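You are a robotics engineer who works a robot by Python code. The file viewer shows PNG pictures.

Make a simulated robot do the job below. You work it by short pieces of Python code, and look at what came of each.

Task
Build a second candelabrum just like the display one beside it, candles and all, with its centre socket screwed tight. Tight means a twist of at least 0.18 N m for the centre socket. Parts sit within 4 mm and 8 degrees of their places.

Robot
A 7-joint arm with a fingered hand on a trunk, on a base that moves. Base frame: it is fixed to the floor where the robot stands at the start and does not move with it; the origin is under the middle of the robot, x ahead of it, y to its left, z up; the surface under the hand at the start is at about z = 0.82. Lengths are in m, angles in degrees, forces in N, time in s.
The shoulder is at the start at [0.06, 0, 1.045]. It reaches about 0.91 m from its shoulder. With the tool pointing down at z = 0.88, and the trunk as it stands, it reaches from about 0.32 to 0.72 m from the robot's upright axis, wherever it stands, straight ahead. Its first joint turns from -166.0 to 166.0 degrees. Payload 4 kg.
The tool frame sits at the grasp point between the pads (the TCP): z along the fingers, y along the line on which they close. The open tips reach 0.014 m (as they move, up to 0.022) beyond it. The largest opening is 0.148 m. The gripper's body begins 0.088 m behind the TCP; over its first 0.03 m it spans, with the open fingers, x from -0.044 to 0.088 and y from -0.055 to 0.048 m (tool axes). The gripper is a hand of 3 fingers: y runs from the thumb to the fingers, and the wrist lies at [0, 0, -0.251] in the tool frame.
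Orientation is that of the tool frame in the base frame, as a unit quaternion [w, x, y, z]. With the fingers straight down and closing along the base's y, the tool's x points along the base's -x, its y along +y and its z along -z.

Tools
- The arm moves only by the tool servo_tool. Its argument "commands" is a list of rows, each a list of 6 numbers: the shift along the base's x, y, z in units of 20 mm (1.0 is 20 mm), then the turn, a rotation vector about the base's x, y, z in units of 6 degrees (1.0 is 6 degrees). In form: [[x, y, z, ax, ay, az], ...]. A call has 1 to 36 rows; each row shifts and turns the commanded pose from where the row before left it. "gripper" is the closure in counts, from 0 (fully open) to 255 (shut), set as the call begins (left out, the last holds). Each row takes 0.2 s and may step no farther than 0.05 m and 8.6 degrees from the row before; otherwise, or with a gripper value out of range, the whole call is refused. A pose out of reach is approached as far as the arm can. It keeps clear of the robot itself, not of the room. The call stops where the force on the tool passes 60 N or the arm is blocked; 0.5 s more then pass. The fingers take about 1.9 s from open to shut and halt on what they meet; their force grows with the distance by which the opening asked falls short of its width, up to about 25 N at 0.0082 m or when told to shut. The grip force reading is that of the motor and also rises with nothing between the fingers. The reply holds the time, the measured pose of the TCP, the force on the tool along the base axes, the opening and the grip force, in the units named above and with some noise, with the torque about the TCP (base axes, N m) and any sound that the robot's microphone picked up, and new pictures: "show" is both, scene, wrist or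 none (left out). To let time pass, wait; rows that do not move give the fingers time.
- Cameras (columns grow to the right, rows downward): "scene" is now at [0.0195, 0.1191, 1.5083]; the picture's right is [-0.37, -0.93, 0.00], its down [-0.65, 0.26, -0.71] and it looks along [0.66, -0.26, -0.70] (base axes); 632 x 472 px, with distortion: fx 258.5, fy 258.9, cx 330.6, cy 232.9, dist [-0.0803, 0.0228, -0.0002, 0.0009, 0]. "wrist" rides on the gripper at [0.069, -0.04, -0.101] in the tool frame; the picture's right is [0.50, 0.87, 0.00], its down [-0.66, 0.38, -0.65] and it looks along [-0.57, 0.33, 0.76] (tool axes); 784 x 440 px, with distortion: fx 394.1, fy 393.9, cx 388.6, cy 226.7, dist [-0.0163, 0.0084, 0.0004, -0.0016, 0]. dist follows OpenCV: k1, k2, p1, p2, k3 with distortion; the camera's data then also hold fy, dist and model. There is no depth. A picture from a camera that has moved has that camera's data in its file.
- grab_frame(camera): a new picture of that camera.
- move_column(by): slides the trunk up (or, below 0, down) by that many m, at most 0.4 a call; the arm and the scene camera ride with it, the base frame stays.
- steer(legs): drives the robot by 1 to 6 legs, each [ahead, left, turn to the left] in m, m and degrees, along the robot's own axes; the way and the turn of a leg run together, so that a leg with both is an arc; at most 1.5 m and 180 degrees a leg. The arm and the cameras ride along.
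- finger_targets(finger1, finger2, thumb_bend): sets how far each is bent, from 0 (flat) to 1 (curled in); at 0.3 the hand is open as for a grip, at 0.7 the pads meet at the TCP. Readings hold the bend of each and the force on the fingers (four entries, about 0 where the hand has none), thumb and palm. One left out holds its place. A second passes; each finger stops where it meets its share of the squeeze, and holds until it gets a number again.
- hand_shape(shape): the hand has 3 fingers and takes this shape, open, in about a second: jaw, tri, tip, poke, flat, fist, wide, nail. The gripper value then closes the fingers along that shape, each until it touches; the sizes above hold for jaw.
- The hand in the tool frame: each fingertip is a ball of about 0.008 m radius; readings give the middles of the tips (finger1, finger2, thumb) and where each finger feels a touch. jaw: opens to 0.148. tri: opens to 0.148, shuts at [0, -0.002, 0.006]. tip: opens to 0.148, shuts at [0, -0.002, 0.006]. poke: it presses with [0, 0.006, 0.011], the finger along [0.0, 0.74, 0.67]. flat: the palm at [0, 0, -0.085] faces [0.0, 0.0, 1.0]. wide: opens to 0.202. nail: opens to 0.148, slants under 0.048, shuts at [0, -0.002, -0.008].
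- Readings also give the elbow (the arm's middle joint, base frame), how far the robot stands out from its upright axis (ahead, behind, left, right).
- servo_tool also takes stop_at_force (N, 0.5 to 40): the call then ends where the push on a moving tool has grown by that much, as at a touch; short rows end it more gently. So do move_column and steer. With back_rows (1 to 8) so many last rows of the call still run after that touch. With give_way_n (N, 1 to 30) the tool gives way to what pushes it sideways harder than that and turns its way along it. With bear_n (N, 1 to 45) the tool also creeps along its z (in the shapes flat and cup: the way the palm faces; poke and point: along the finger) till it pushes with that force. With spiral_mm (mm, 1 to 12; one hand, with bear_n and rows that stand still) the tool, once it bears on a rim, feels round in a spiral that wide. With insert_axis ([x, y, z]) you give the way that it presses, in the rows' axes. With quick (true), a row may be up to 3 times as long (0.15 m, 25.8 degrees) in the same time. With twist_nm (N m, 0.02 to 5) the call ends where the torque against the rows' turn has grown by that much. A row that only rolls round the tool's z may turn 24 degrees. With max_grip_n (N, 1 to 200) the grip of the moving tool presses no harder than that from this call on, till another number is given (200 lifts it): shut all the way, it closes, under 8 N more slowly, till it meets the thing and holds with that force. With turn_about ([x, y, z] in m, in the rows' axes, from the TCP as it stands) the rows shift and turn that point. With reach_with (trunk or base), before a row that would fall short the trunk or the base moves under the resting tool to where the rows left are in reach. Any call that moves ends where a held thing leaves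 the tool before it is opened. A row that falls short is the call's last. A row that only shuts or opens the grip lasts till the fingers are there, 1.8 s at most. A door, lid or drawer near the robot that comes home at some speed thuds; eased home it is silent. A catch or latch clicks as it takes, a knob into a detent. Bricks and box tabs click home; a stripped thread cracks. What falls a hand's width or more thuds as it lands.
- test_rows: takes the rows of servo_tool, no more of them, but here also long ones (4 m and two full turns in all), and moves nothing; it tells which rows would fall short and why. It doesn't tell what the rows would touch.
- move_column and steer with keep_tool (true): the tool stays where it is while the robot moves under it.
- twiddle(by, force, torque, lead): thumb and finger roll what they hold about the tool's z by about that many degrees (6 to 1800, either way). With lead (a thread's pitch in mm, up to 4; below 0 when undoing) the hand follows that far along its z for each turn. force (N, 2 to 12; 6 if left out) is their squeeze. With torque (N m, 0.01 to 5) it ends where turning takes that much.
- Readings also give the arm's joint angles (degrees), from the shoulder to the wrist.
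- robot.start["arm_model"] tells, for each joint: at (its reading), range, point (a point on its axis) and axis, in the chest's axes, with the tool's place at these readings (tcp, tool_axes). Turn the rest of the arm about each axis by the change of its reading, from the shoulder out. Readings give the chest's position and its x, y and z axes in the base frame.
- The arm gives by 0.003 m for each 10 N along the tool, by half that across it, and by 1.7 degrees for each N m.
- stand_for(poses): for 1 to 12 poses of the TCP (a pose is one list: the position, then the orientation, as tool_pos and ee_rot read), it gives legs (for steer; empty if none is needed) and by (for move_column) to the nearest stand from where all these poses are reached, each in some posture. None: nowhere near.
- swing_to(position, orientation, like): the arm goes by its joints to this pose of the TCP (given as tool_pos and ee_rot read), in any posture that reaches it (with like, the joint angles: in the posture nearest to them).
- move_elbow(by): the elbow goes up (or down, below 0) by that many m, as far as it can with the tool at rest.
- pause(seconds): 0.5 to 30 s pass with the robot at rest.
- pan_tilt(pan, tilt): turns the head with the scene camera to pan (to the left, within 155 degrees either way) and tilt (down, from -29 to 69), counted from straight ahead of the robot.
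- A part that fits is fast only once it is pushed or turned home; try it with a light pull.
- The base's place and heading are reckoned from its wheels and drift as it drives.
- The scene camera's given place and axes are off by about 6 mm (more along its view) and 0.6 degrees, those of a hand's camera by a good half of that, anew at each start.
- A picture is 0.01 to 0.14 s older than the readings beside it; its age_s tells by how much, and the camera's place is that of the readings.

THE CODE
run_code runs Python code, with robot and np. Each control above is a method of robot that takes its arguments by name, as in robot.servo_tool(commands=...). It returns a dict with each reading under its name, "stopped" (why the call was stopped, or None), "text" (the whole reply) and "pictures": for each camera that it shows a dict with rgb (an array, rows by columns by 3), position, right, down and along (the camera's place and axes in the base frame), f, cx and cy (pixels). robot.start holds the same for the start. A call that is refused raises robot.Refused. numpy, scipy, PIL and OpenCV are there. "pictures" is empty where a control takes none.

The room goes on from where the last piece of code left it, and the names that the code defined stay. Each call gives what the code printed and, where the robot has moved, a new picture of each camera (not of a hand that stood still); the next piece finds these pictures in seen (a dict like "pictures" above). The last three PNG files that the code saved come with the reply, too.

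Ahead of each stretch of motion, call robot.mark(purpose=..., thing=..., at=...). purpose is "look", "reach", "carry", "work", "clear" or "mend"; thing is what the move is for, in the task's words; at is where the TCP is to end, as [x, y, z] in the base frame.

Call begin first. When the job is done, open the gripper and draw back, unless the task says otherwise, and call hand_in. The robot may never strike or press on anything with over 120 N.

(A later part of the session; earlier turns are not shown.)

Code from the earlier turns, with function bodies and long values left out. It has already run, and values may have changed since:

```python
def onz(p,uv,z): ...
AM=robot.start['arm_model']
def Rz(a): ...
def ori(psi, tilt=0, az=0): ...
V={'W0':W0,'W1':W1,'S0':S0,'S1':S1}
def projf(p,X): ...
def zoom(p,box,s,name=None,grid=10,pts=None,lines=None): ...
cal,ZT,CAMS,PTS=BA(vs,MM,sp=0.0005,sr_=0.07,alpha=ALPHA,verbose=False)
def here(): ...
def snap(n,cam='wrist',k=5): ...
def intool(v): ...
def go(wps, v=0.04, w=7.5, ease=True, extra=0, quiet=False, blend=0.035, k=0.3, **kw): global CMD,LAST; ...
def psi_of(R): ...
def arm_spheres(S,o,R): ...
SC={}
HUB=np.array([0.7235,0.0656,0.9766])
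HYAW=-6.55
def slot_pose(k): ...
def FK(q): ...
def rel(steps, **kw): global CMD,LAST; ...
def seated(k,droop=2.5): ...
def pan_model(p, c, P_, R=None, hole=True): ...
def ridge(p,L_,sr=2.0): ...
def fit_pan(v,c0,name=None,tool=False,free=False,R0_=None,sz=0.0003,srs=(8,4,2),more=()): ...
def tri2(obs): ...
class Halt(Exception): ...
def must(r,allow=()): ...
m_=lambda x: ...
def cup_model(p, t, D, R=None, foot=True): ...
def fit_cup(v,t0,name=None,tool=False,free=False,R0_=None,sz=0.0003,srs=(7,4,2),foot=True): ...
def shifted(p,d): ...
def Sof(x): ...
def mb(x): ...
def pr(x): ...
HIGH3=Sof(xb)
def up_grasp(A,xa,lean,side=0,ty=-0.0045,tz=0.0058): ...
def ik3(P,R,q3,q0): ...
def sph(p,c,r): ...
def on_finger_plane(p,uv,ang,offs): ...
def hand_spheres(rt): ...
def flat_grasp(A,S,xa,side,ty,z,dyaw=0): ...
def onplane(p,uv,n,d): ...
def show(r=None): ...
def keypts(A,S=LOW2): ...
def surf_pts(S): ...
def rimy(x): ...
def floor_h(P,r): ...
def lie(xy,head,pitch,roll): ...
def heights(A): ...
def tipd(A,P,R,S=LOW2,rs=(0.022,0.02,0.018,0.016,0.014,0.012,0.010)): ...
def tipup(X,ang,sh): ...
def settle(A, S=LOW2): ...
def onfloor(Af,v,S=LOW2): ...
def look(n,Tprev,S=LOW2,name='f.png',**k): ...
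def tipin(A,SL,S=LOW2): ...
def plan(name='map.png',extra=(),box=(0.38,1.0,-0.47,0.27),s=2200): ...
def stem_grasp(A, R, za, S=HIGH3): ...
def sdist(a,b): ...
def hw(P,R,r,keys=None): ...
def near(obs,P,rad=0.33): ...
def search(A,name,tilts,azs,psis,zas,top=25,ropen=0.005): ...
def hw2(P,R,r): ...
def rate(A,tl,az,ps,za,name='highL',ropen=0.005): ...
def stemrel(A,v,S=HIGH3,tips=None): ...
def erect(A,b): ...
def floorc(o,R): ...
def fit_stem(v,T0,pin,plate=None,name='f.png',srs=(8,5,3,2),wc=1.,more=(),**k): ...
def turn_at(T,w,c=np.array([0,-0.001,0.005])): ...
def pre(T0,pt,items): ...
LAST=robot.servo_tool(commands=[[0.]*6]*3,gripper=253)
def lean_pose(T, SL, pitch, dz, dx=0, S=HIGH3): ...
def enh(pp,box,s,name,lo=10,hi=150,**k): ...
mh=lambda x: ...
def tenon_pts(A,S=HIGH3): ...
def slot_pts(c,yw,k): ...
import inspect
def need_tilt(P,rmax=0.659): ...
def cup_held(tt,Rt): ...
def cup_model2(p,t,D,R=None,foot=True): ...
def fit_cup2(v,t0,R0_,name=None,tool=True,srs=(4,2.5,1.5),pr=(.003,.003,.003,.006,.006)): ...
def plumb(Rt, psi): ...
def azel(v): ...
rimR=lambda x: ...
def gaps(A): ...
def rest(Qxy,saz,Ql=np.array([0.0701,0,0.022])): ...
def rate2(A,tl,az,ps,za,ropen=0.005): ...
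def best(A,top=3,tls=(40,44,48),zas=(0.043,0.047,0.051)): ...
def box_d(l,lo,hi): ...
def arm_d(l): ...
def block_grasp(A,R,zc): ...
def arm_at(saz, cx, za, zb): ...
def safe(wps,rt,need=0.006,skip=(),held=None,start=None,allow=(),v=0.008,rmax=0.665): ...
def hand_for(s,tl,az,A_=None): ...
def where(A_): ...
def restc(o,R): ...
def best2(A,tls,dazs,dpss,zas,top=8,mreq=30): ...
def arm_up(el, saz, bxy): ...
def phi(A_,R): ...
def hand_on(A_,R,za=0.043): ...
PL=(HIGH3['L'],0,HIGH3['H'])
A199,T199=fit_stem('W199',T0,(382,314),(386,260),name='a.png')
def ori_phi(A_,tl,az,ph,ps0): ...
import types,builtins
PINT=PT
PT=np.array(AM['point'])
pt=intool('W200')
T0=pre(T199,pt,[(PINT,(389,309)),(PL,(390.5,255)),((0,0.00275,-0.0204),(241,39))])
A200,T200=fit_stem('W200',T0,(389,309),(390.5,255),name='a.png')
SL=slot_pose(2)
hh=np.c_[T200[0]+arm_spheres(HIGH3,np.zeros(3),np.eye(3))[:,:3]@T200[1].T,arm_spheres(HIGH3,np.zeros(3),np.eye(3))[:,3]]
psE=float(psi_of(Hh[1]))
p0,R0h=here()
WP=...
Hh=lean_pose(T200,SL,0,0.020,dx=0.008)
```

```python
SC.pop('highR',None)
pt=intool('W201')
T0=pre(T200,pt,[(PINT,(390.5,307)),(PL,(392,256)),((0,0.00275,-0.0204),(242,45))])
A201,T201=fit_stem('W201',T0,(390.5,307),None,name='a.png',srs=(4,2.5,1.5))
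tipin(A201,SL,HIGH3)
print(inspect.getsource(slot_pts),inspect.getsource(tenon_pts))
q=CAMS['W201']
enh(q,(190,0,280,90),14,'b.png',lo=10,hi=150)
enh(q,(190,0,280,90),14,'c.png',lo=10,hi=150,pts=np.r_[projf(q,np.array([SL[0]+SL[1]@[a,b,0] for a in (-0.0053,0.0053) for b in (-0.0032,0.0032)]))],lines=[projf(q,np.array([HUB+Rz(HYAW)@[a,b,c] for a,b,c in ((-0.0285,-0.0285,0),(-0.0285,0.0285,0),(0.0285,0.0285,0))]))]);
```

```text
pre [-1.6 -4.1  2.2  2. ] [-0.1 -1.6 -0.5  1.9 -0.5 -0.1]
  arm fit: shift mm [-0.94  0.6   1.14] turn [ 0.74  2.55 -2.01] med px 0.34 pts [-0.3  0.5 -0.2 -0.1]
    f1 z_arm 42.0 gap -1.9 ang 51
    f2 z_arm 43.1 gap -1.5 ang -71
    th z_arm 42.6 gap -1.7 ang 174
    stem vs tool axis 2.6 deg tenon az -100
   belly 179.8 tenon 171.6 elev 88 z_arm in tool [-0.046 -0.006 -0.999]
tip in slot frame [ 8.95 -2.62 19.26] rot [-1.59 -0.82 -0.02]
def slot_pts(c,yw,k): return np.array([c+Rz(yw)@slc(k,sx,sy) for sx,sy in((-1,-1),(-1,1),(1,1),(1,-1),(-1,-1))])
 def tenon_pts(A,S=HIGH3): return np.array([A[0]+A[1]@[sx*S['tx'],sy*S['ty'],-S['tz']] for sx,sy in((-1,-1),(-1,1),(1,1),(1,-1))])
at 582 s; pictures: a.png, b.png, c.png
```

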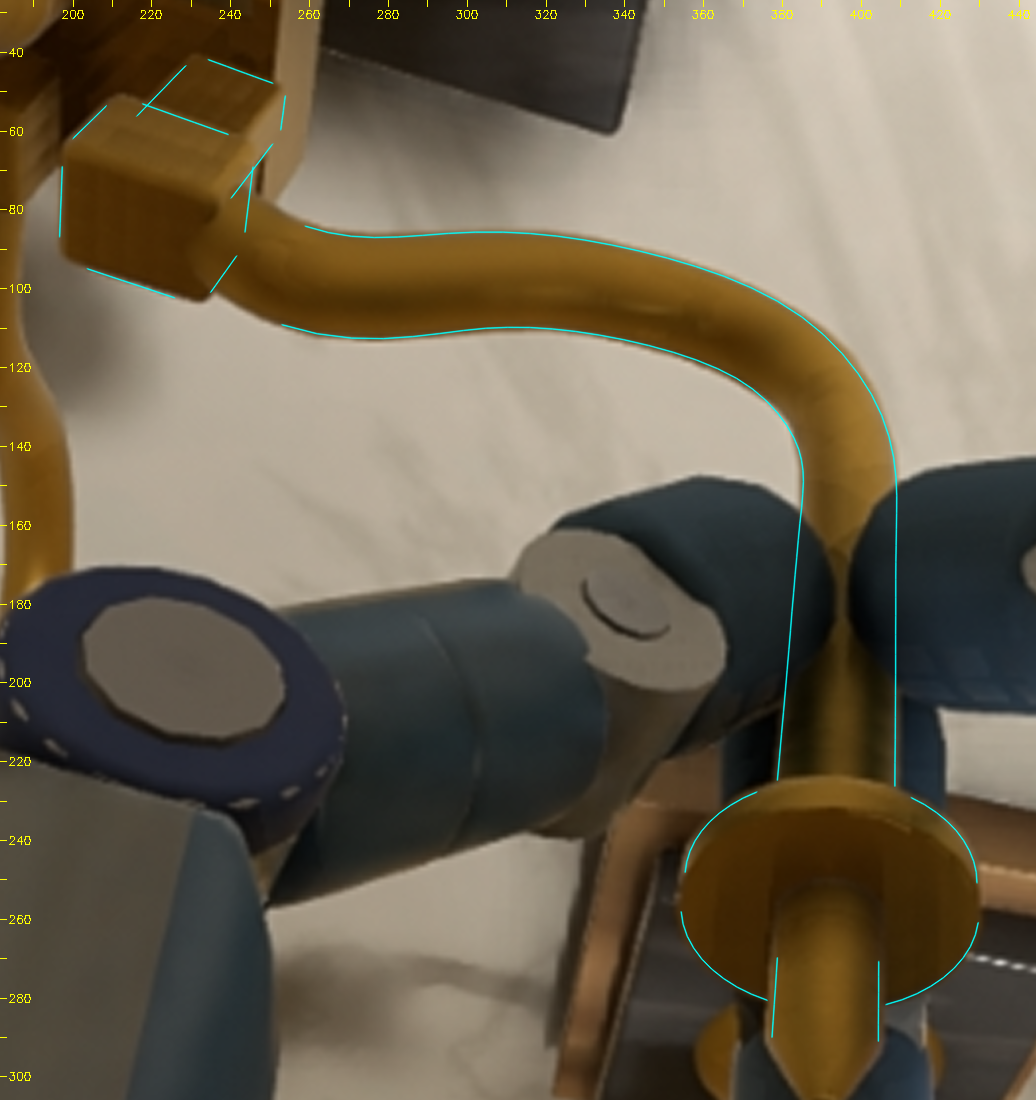

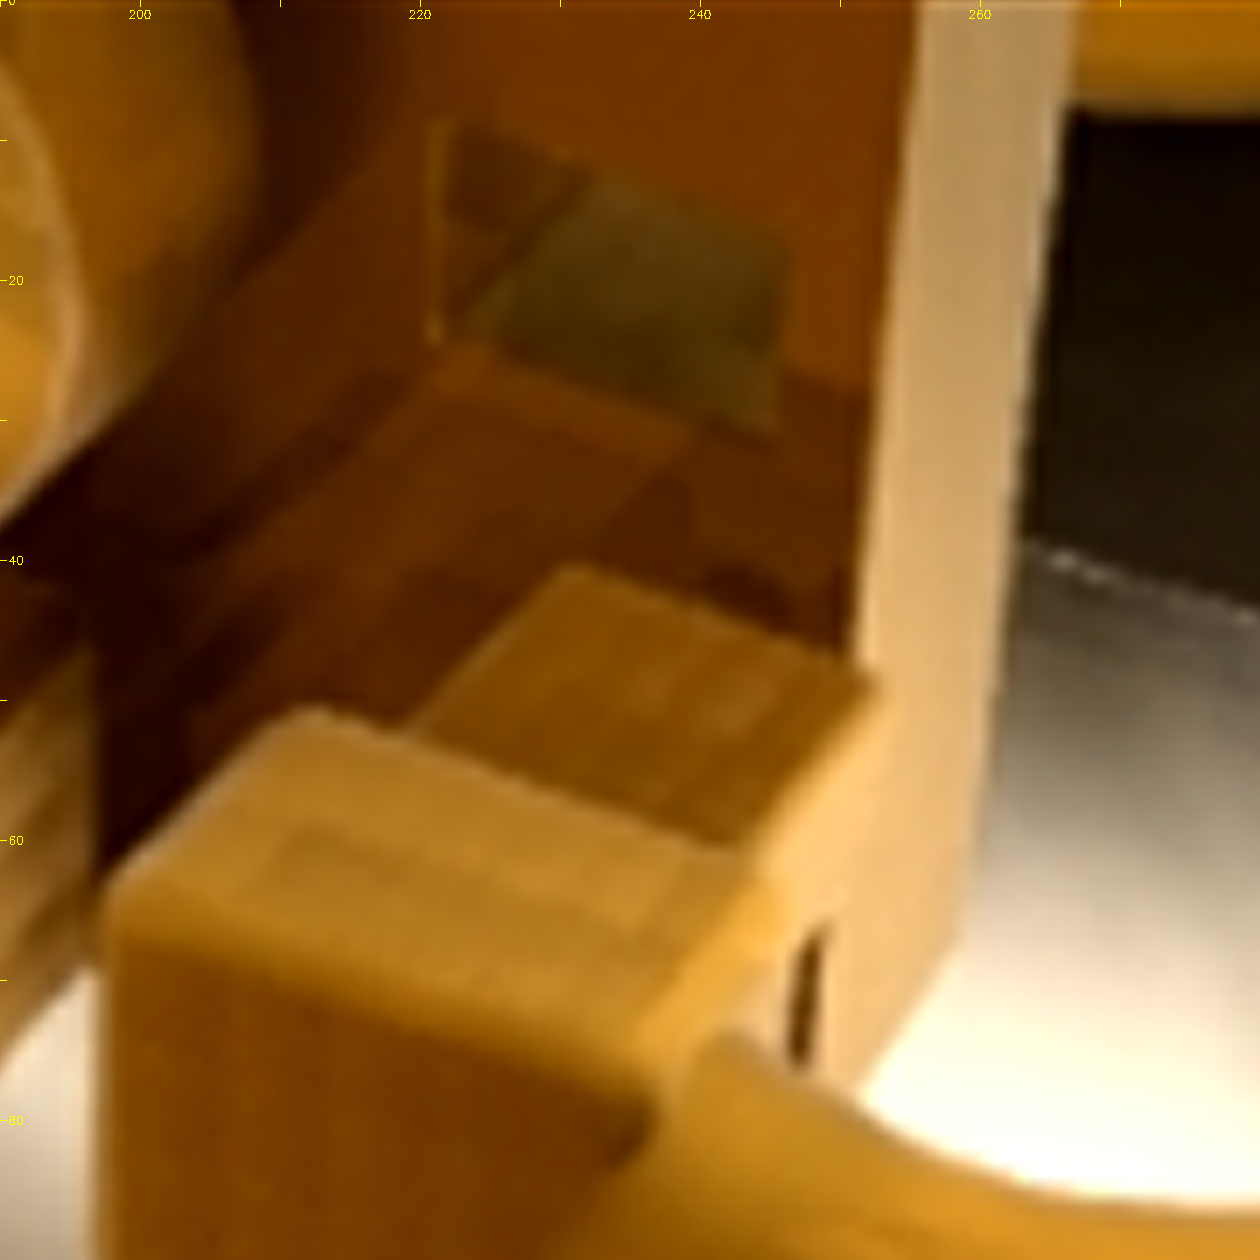

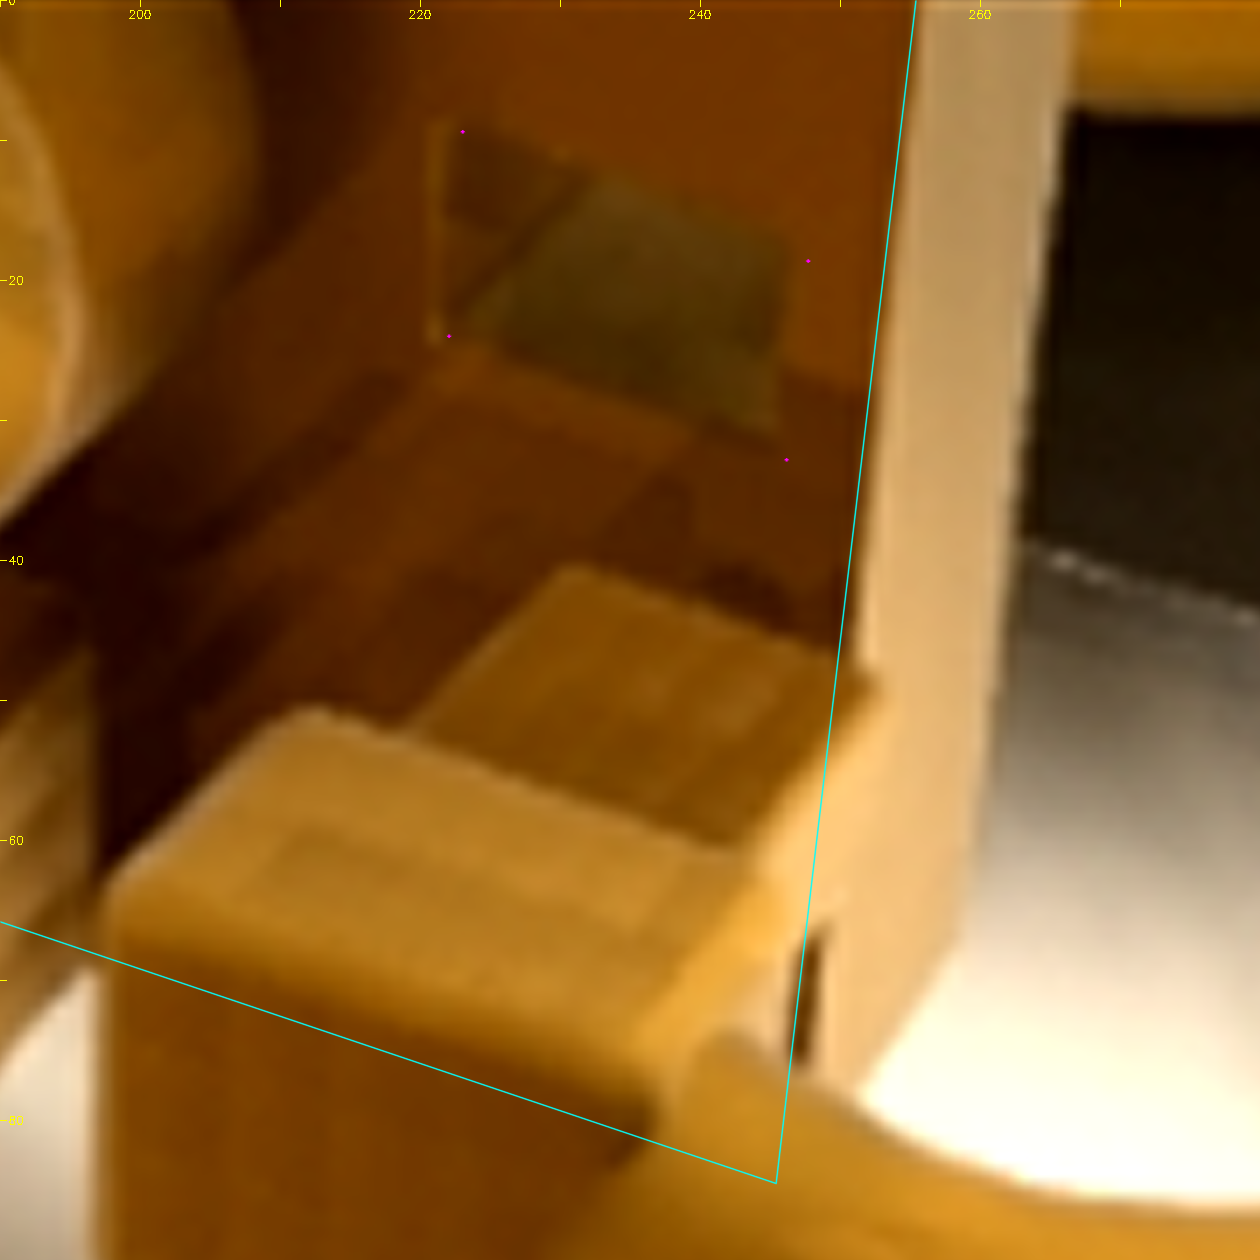

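```python
cs=np.array([onz(q,uv,HUB[2]) for uv in ((222,8.2),(246.5,17.2),(245.3,31.7),(221.6,23.5))]);e1,e2=onz(q,(255.5,0.5),HUB[2]),onz(q,(251.0,45),HUB[2])
yw=np.degrees(np.arctan2(*(e2-e1)[[1,0]]))-90;print(cs.mean(0),SL[0],yw,np.linalg.norm(np.diff(np.r_[cs,cs[:1]],axis=0),axis=1))
SLn=(cs.mean(0),Rz((HYAW+yw)/2+180))
Hh=lean_pose(T201,SLn,0,0.003)
must(go([(Hh[0]+[0,0,0.005],Hh[1]),Hh],v=0.006,w=2,blend=0.003))
snap('W202'); A202,T202=fit_stem('W202',T201,(390.5,307),None,name='a.png',srs=(3,2,1.5))
tipin(A202,SLn,HIGH3); q=CAMS['W202']
enh(q,(200,10,270,80),16,'b.png',lo=10,hi=150,pts=np.r_[projf(q,np.array([SLn[0]+SLn[1]@[a,b,0] for a in (-0.0052,0.0052) for b in (-0.0032,0.0032)])),projf(q,tenon_pts(A202))]);
```

```text
[0.7031 0.0676 0.9766] [0.7027 0.068  0.9766] -5.560523940770068 [0.0105 0.0065 0.0104 0.0066]
t 584.0 stop None F [0.0, -0.1, -1.7] T [-0.01, 0.03, 0.03] gap 0.0112 grip 25.0 ff [24.1, 22.2, 16.8, 0.0] q [37, 49, 72, 92, -46, 72, -121] ch 1.1459
   >> touch: [[0.0051, 0.0027, 0.0037], [-0.0042, 0.0025, 0.0043], [0.0001, -0.0042, 0.0041]]
   at [0.6346 0.0759 1.0466] err mm [ 0.5  0.5 -0.2] deg [ 0.11 -0.09 -0.26]
  arm fit: shift mm [-0.05 -0.19 -0.25] turn [ 0.05 -0.09 -0.16] med px 0.31 pts [-0.2  0.4 -0.1 -0.3]
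    f1 z_arm 41.8 gap -2.0 ang 49
    f2 z_arm 42.9 gap -1.2 ang -71
    th z_arm 42.4 gap -1.9 ang 175
    stem vs tool axis 2.5 deg tenon az -100
   belly 162.8 tenon 155.5 elev 90 z_arm in tool [-0.044 -0.005 -0.999]
tip in slot frame [-0.77 -0.42  3.19] rot [-0.2   0.15 -0.1 ]
at 584 s; pictures: scene, wrist, a.png, b.png
```

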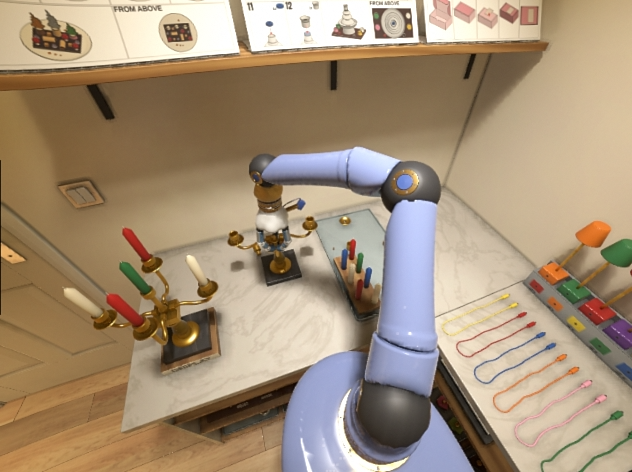

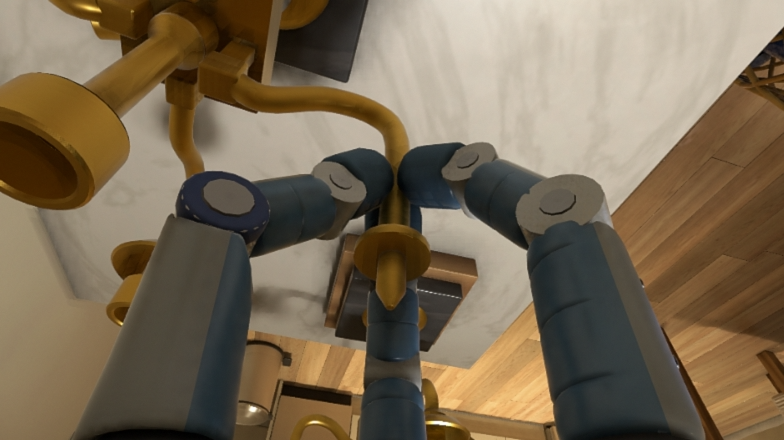

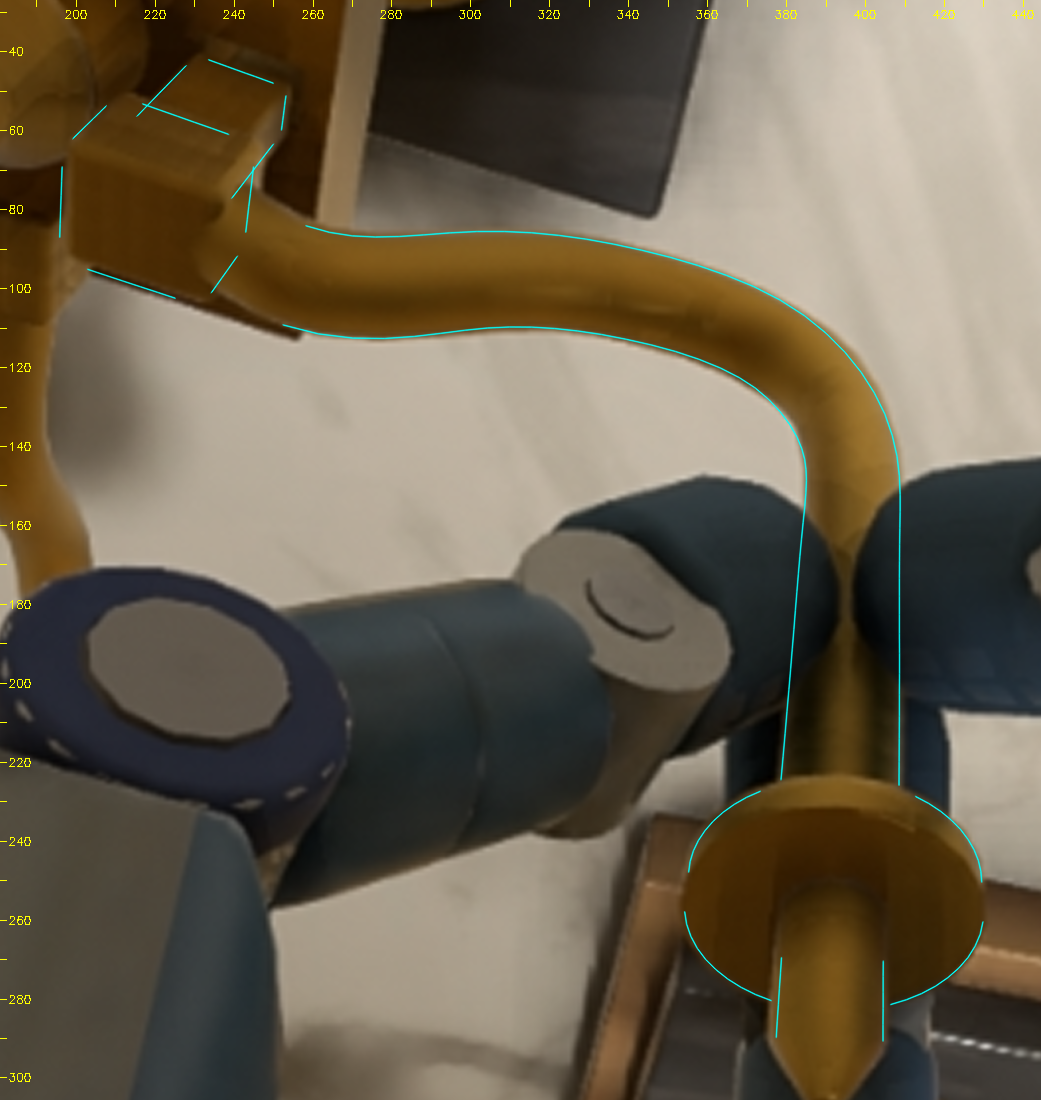

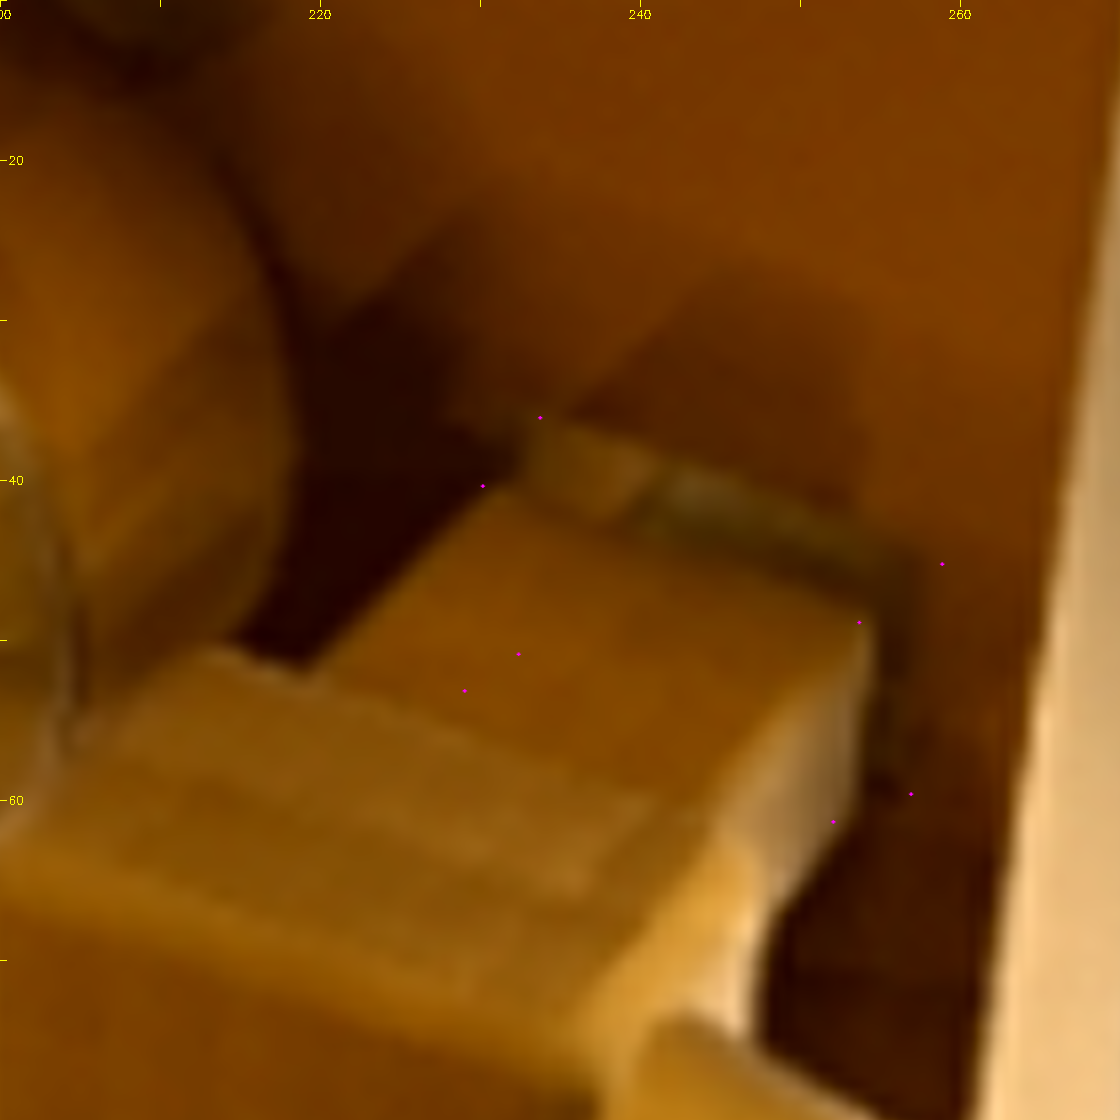

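```python
p0,R0h=here()
Pin_=p0+SLn[1]@[-0.1e-3,0.4e-3,0]
r=go([(Pin_+[0,0,-0.002],Hh[1]),(Pin_+[0,0,-0.007],Hh[1])],v=0.002,ease=False,blend=0.0005,stop_at_force=2); show()
snap('W203'); A203,T203=fit_stem('W203',T202,(390.5,307),None,name='a.png',srs=(3,2,1.5))
tipin(A203,SLn,HIGH3); q=CAMS['W203']
enh(q,(200,10,270,80),16,'b.png',lo=10,hi=150);
```

```text
t 585.3 stop stopped in row 4: the force on the tool changed by as much as was asked; the commanded pose now lies on the row's line, as far along as the tool got F [-1.7, 0.2, -0.6] T [-0.01, -0.03, 0.0] gap 0.0113 grip 24.9 ff [24.5, 22.7, 16.5, 0.1] q [37, 49, 71, 92, -47, 71, -121] ch 1.1459
   >> touch: [[0.0045, 0.0028, 0.0035], [-0.0043, 0.003, 0.0046], [0.0004, -0.004, 0.0027]]
   >> stopped in row 4: the force on the tool changed by as much as was asked; the commanded pose now lies on the row's line, as far along as the tool got
   at [0.6345 0.0754 1.0427] err mm [-0.2 -0.1  3.1] deg [ 0.11 -0.14 -0.15]
t 585.3 stopped in row 4: the force on the tool changed by as much as was asked; the commanded pose now lies on the row's line, as far along as the tool got z 1.043 F [-1.7, 0.2, -0.6] gap 0.0113 grip 24.9 [24.5, 22.7, 0.0, 0.1, 16.5, 0.1] 
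    tips [[9.2, 5.3, 4.3], [-8.2, 5.4, 4.0], [0.7, -9.2, 3.6]] 
    touch [[4.5, 2.8, 3.5], [-4.3, 3.0, 4.6], [0.4, -4.0, 2.7]]
  arm fit: shift mm [0.59 0.3  0.05] turn [-0.07 -0.06  0.59] med px 0.31 pts [ 0.6  0.8 -0.1 -0.3]
    f1 z_arm 41.8 gap -2.1 ang 52
    f2 z_arm 42.8 gap -1.4 ang -72
    th z_arm 42.9 gap -1.7 ang 171
    stem vs tool axis 2.5 deg tenon az -99
   belly 158.9 tenon 151.6 elev 90 z_arm in tool [-0.043 -0.006 -0.999]
tip in slot frame [-0.34  0.46 -0.74] rot [-0.28  0.11 -0.58]
at 585 s; pictures: scene, wrist, a.png, b.png
```

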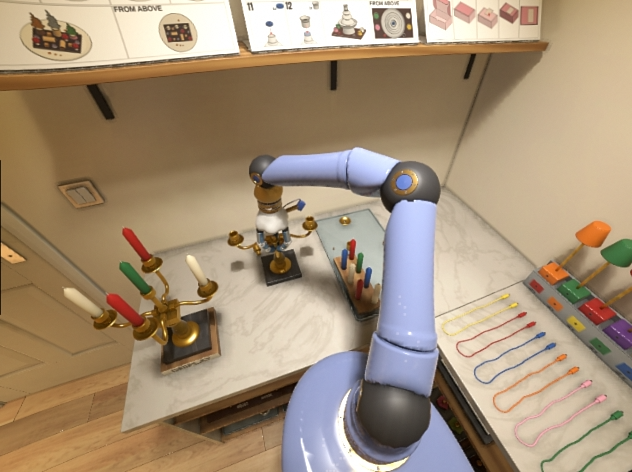

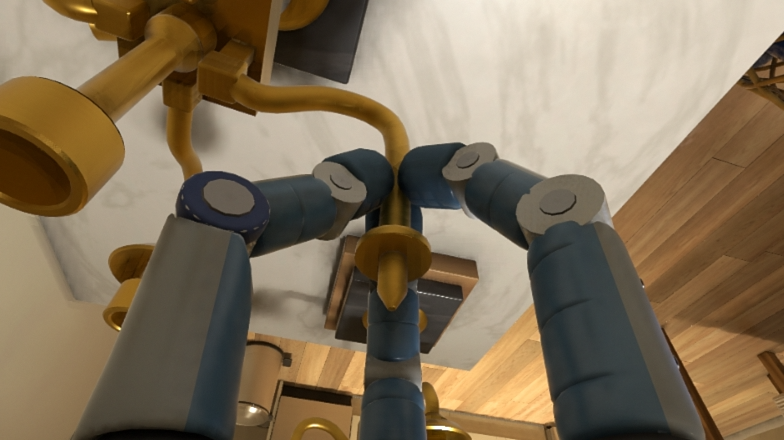

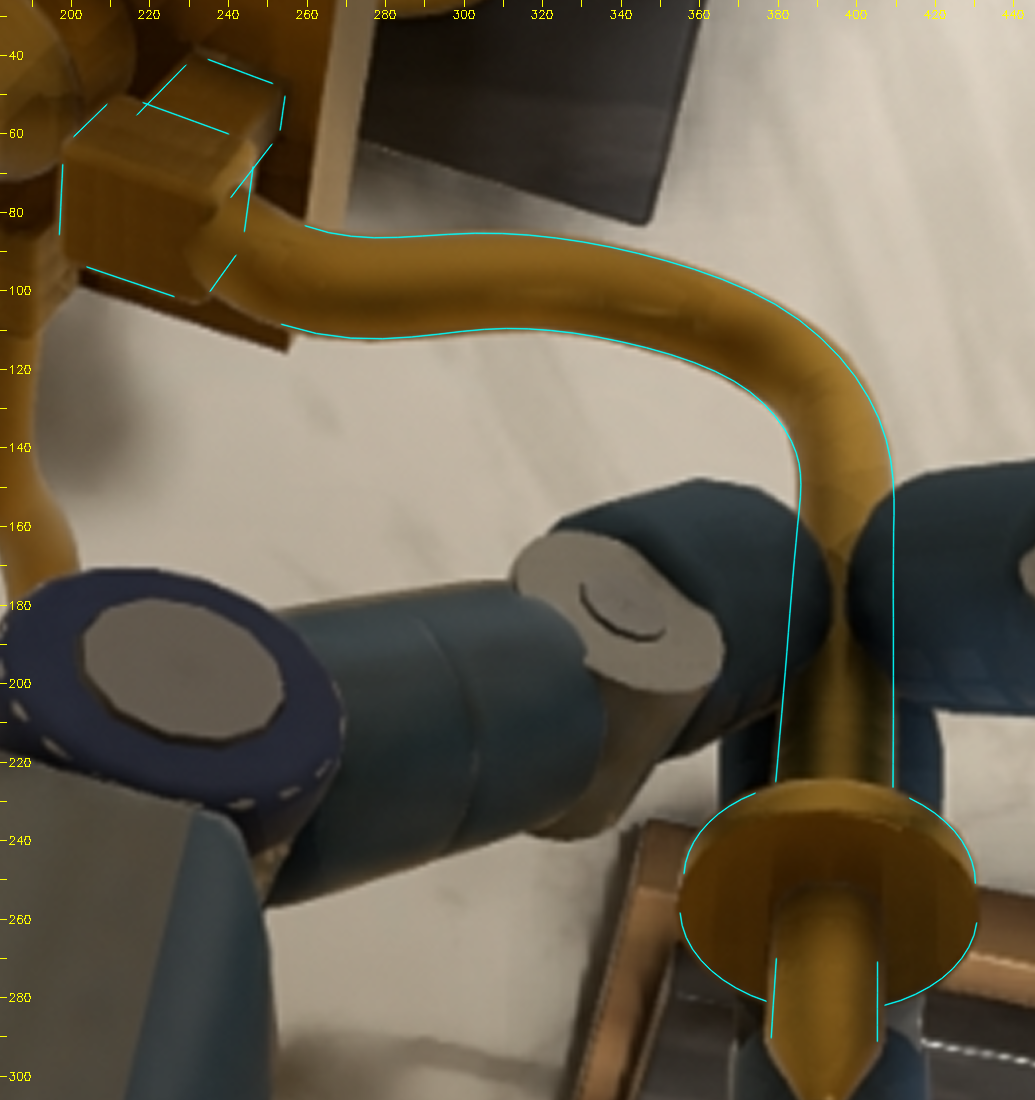

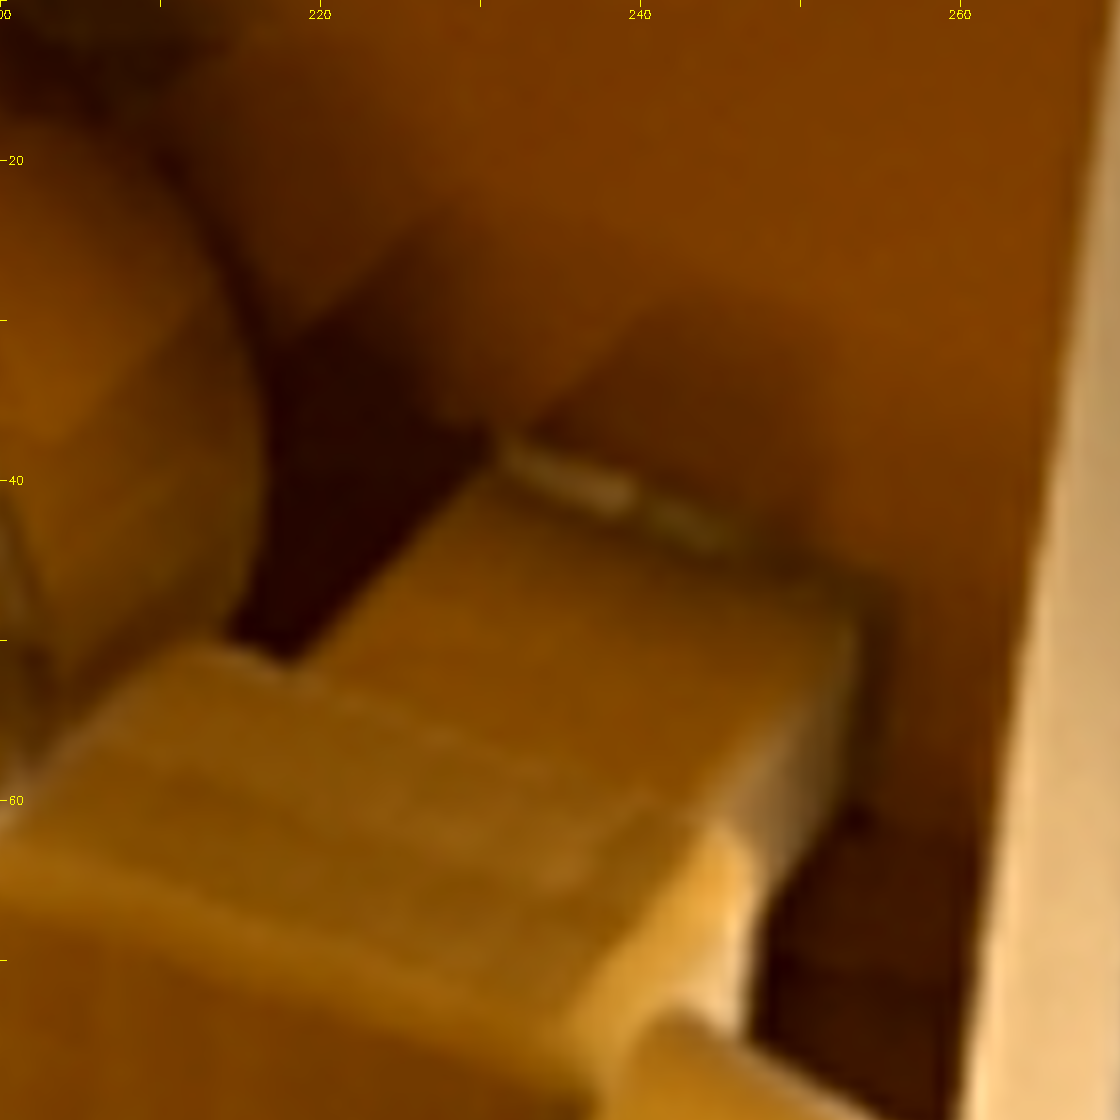

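```python
d=SLn[1]@[0.5e-3,0.9e-3,0]
r=rel([(d+[0,0,0.0007],1),([0,0,0],1)])
r=rel([([0,0,-0.006],3)],stop_at_force=2.2); show()
snap('W204'); A204,T204=fit_stem('W204',T203,(390.5,307),None,name='a.png',srs=(3,2,1.5))
tipin(A204,SLn,HIGH3); q=CAMS['W204']
enh(q,(200,10,270,80),16,'b.png',lo=10,hi=150);
```

```text
t 586.2 stop None F [-0.1, -0.4, -0.4] T [-0.02, 0.01, 0.03] gap 0.0113 grip 25.1 ff [24.4, 22.4, 17.1, 0.0] q [37, 49, 71, 92, -47, 72, -121] ch 1.1459
   >> touch: [[0.0057, 0.0031, 0.0038], [-0.0036, 0.0033, 0.0043], [-0.0006, -0.0047, 0.0032]]
   at [0.6349 0.0754 1.0438] moved mm [0.5 0.  1.1] asked [-0.6 -0.8  0.7]
t 587.3 stop stopped in row 3: the force on the tool changed by as much as was asked; the commanded pose now lies on the row's line, as far along as the tool got F [-0.8, 0.2, -1.1] T [-0.02, 0.01, -0.01] gap 0.0113 grip 24.7 ff [25.0, 23.0, 16.6, 0.0] q [37, 49, 71, 92, -47, 71, -121] ch 1.1459
   >> touch: [[0.0044, 0.0031, 0.0047], [-0.0028, 0.0026, 0.0038], [-0.0004, -0.0036, 0.0023]]
   >> stopped in row 3: the force on the tool changed by as much as was asked; the commanded pose now lies on the row's line, as far along as the tool got
   at [0.6339 0.0744 1.042 ] moved mm [-1.  -1.  -1.8] asked [ 0.  0. -6.]
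t 587.3 stopped in row 3: the force on the tool changed by as much as was asked; the commanded pose now lies on the row's line, as far along as the tool got z 1.0423 F [-0.8, 0.2, -1.1] gap 0.0113 grip 24.7 [25.0, 23.0, 0.1, 0.1, 16.6, 0.0] 
    tips [[9.2, 5.3, 4.3], [-8.2, 5.4, 4.0], [-0.1, -9.2, 2.6]] 
    touch [[4.4, 3.1, 4.7], [-2.8, 2.6, 3.8], [-0.4, -3.6, 2.3]]
  arm fit: shift mm [-0.77  0.11 -0.16] turn [-0.   -0.27 -0.53] med px 0.33 pts [ 1.3  0.7 -0.1 -0.2]
    f1 z_arm 41.7 gap -2.1 ang 51
    f2 z_arm 42.7 gap -1.4 ang -73
    th z_arm 43.9 gap -1.6 ang 176
    stem vs tool axis 2.2 deg tenon az -100
   belly 158.4 tenon 151.0 elev 89 z_arm in tool [-0.038 -0.006 -0.999]
tip in slot frame [ 0.18  0.4  -1.33] rot [-0.62  0.08  0.03]
at 587 s; pictures: scene, wrist, a.png, b.png
```

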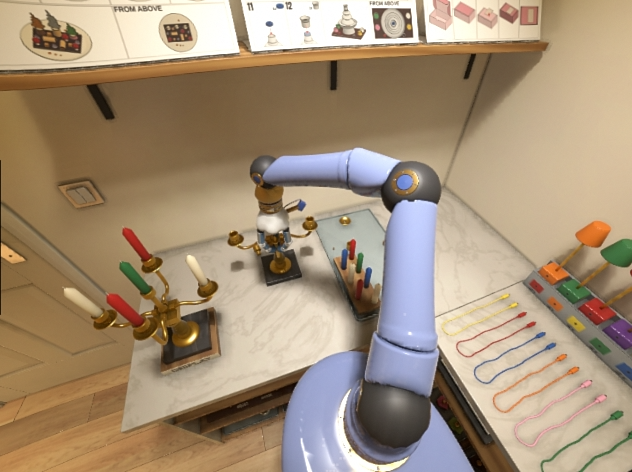

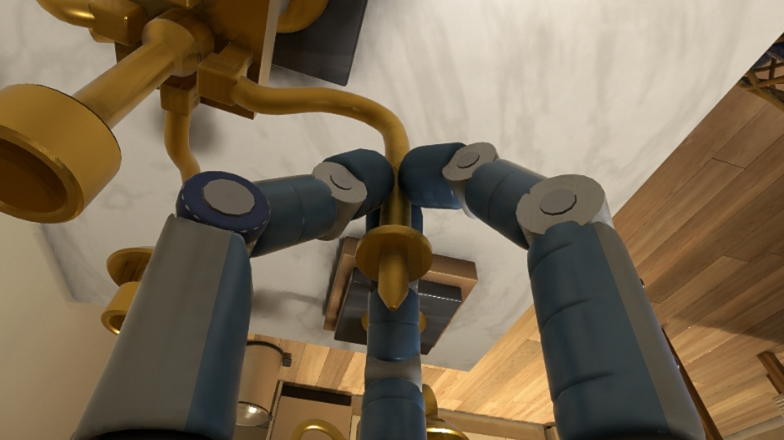

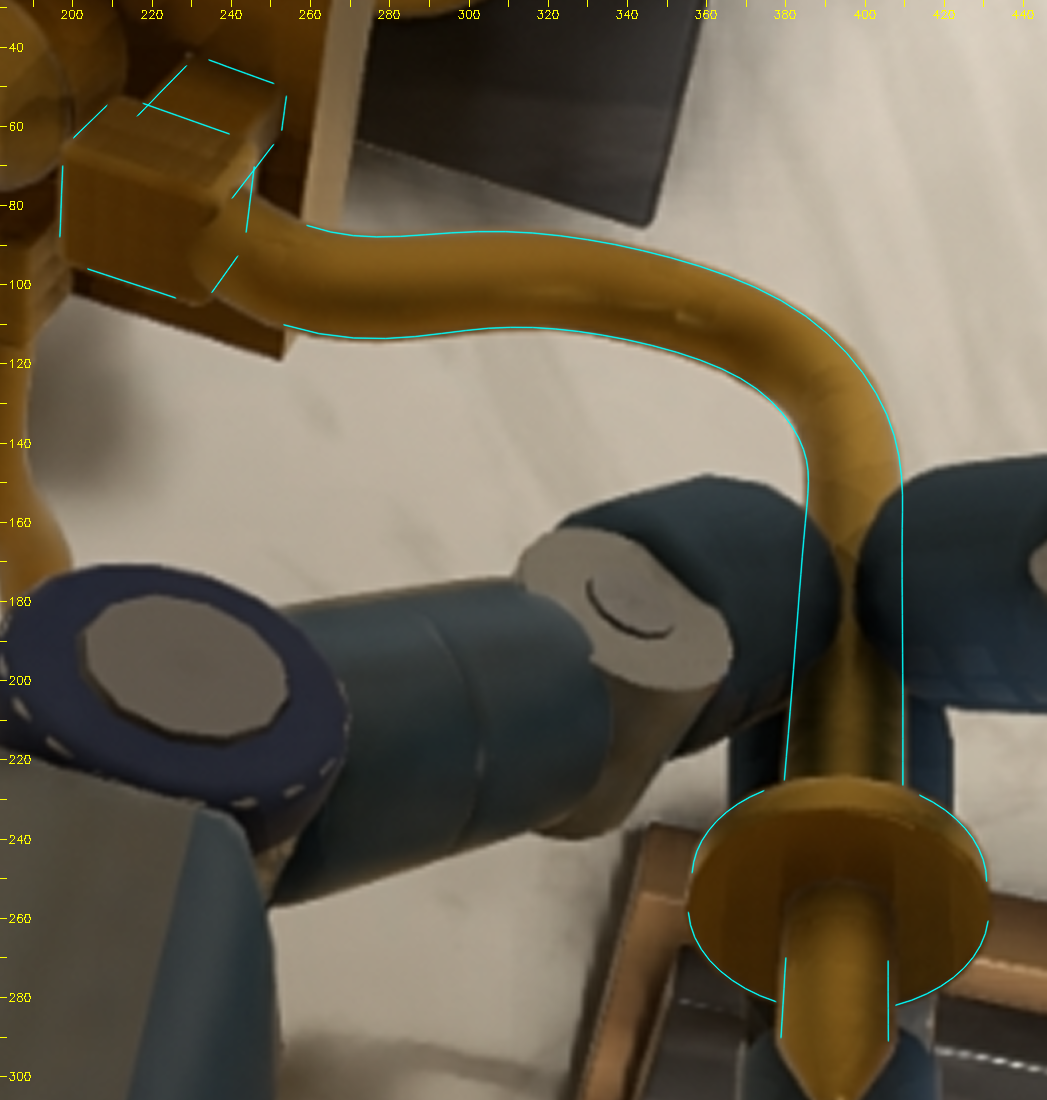

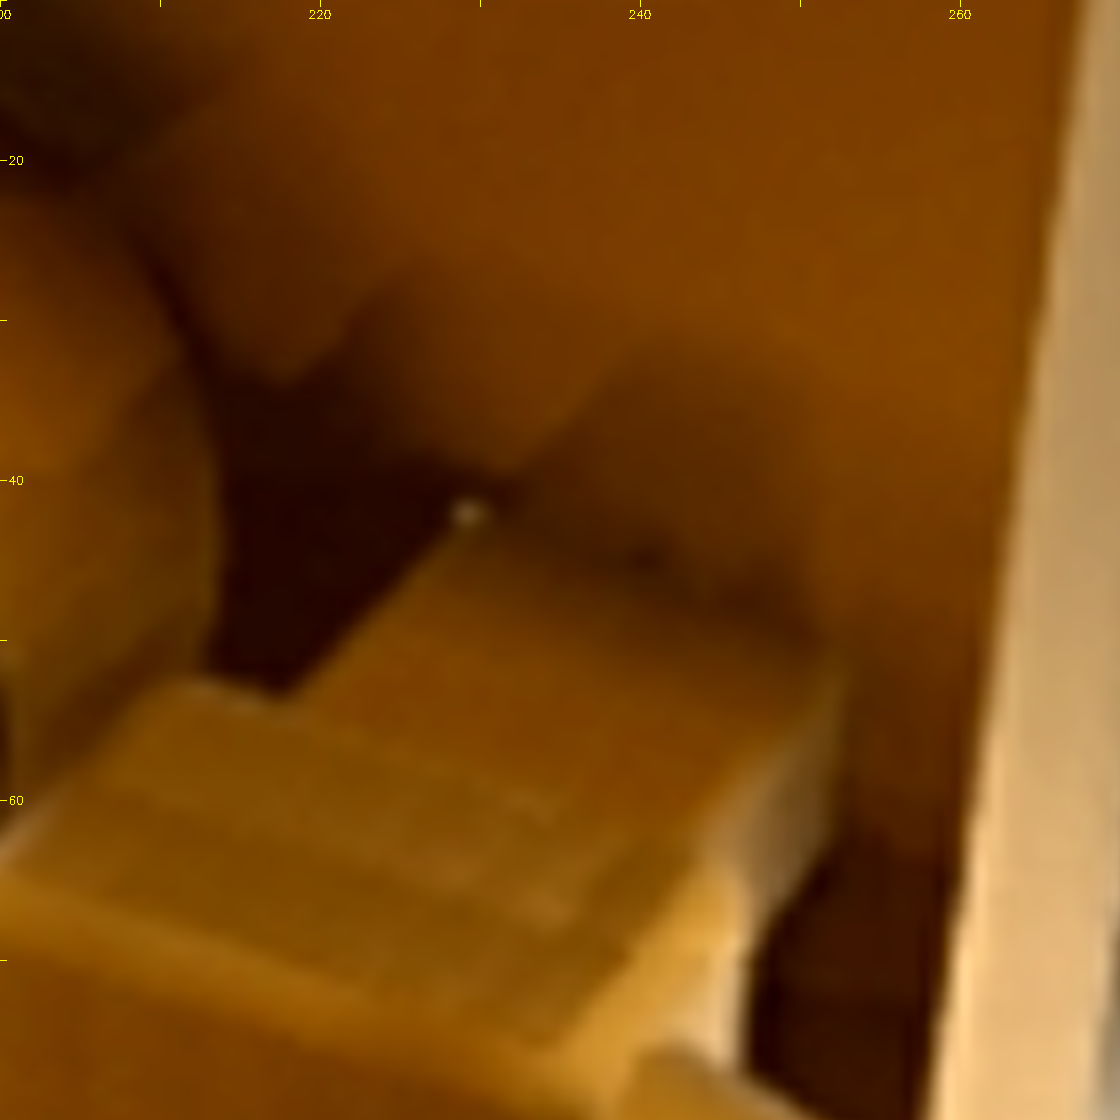

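```python
r=rel([([0.0002,0.0002,-0.006],3)],stop_at_force=3); show()
snap('W205'); A205,T205=fit_stem('W205',T204,(391.5,308),None,name='a.png',srs=(3,2,1.5))
tipin(A205,SLn,HIGH3); q=CAMS['W205']
enh(q,(190,20,270,100),14,'b.png',lo=10,hi=150);
```

```text
t 588.5 stop stopped in row 3: the force on the tool changed by as much as was asked; the commanded pose now lies on the row's line, as far along as the tool got F [0.9, 0.1, -0.5] T [-0.01, 0.05, -0.01] gap 0.011 grip 25.5 ff [24.5, 22.8, 17.1, 0.0] q [37, 49, 71, 93, -47, 71, -121] ch 1.1459
   >> touch: [[0.0052, 0.0037, 0.0035], [-0.0048, 0.0042, 0.0041], [-0.0004, -0.0037, 0.0031]]
   >> stopped in row 3: the force on the tool changed by as much as was asked; the commanded pose now lies on the row's line, as far along as the tool got
   at [0.6341 0.0741 1.0407] moved mm [ 0.2 -0.3 -1.3] asked [ 0.2  0.2 -6. ]
t 588.5 stopped in row 3: the force on the tool changed by as much as was asked; the commanded pose now lies on the row's line, as far along as the tool got z 1.0407 F [0.9, 0.1, -0.5] gap 0.011 grip 25.5 [24.5, 22.8, 0.0, 0.1, 17.1, 0.0] 
    tips [[10.0, 6.3, 3.9], [-8.3, 6.1, 4.0], [-0.3, -7.5, 3.7]] 
    touch [[5.2, 3.7, 3.5], [-4.8, 4.2, 4.1], [-0.4, -3.7, 3.1]]
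  arm fit: shift mm [0.32 0.32 0.35] turn [-0.22  0.21  0.1 ] med px 0.31 pts [ 0.  -0.3  0.2 -0.5]
    f1 z_arm 42.1 gap -1.1 ang 50
    f2 z_arm 42.8 gap -1.0 ang -70
    th z_arm 42.9 gap -3.1 ang 178
    stem vs tool axis 2.5 deg tenon az -100
   belly 156.9 tenon 149.2 elev 90 z_arm in tool [-0.042 -0.01  -0.999]
tip in slot frame [ 0.45  1.36 -3.14] rot [-0.41 -0.25 -0.26]
at 589 s; pictures: scene, wrist, a.png, b.png
```

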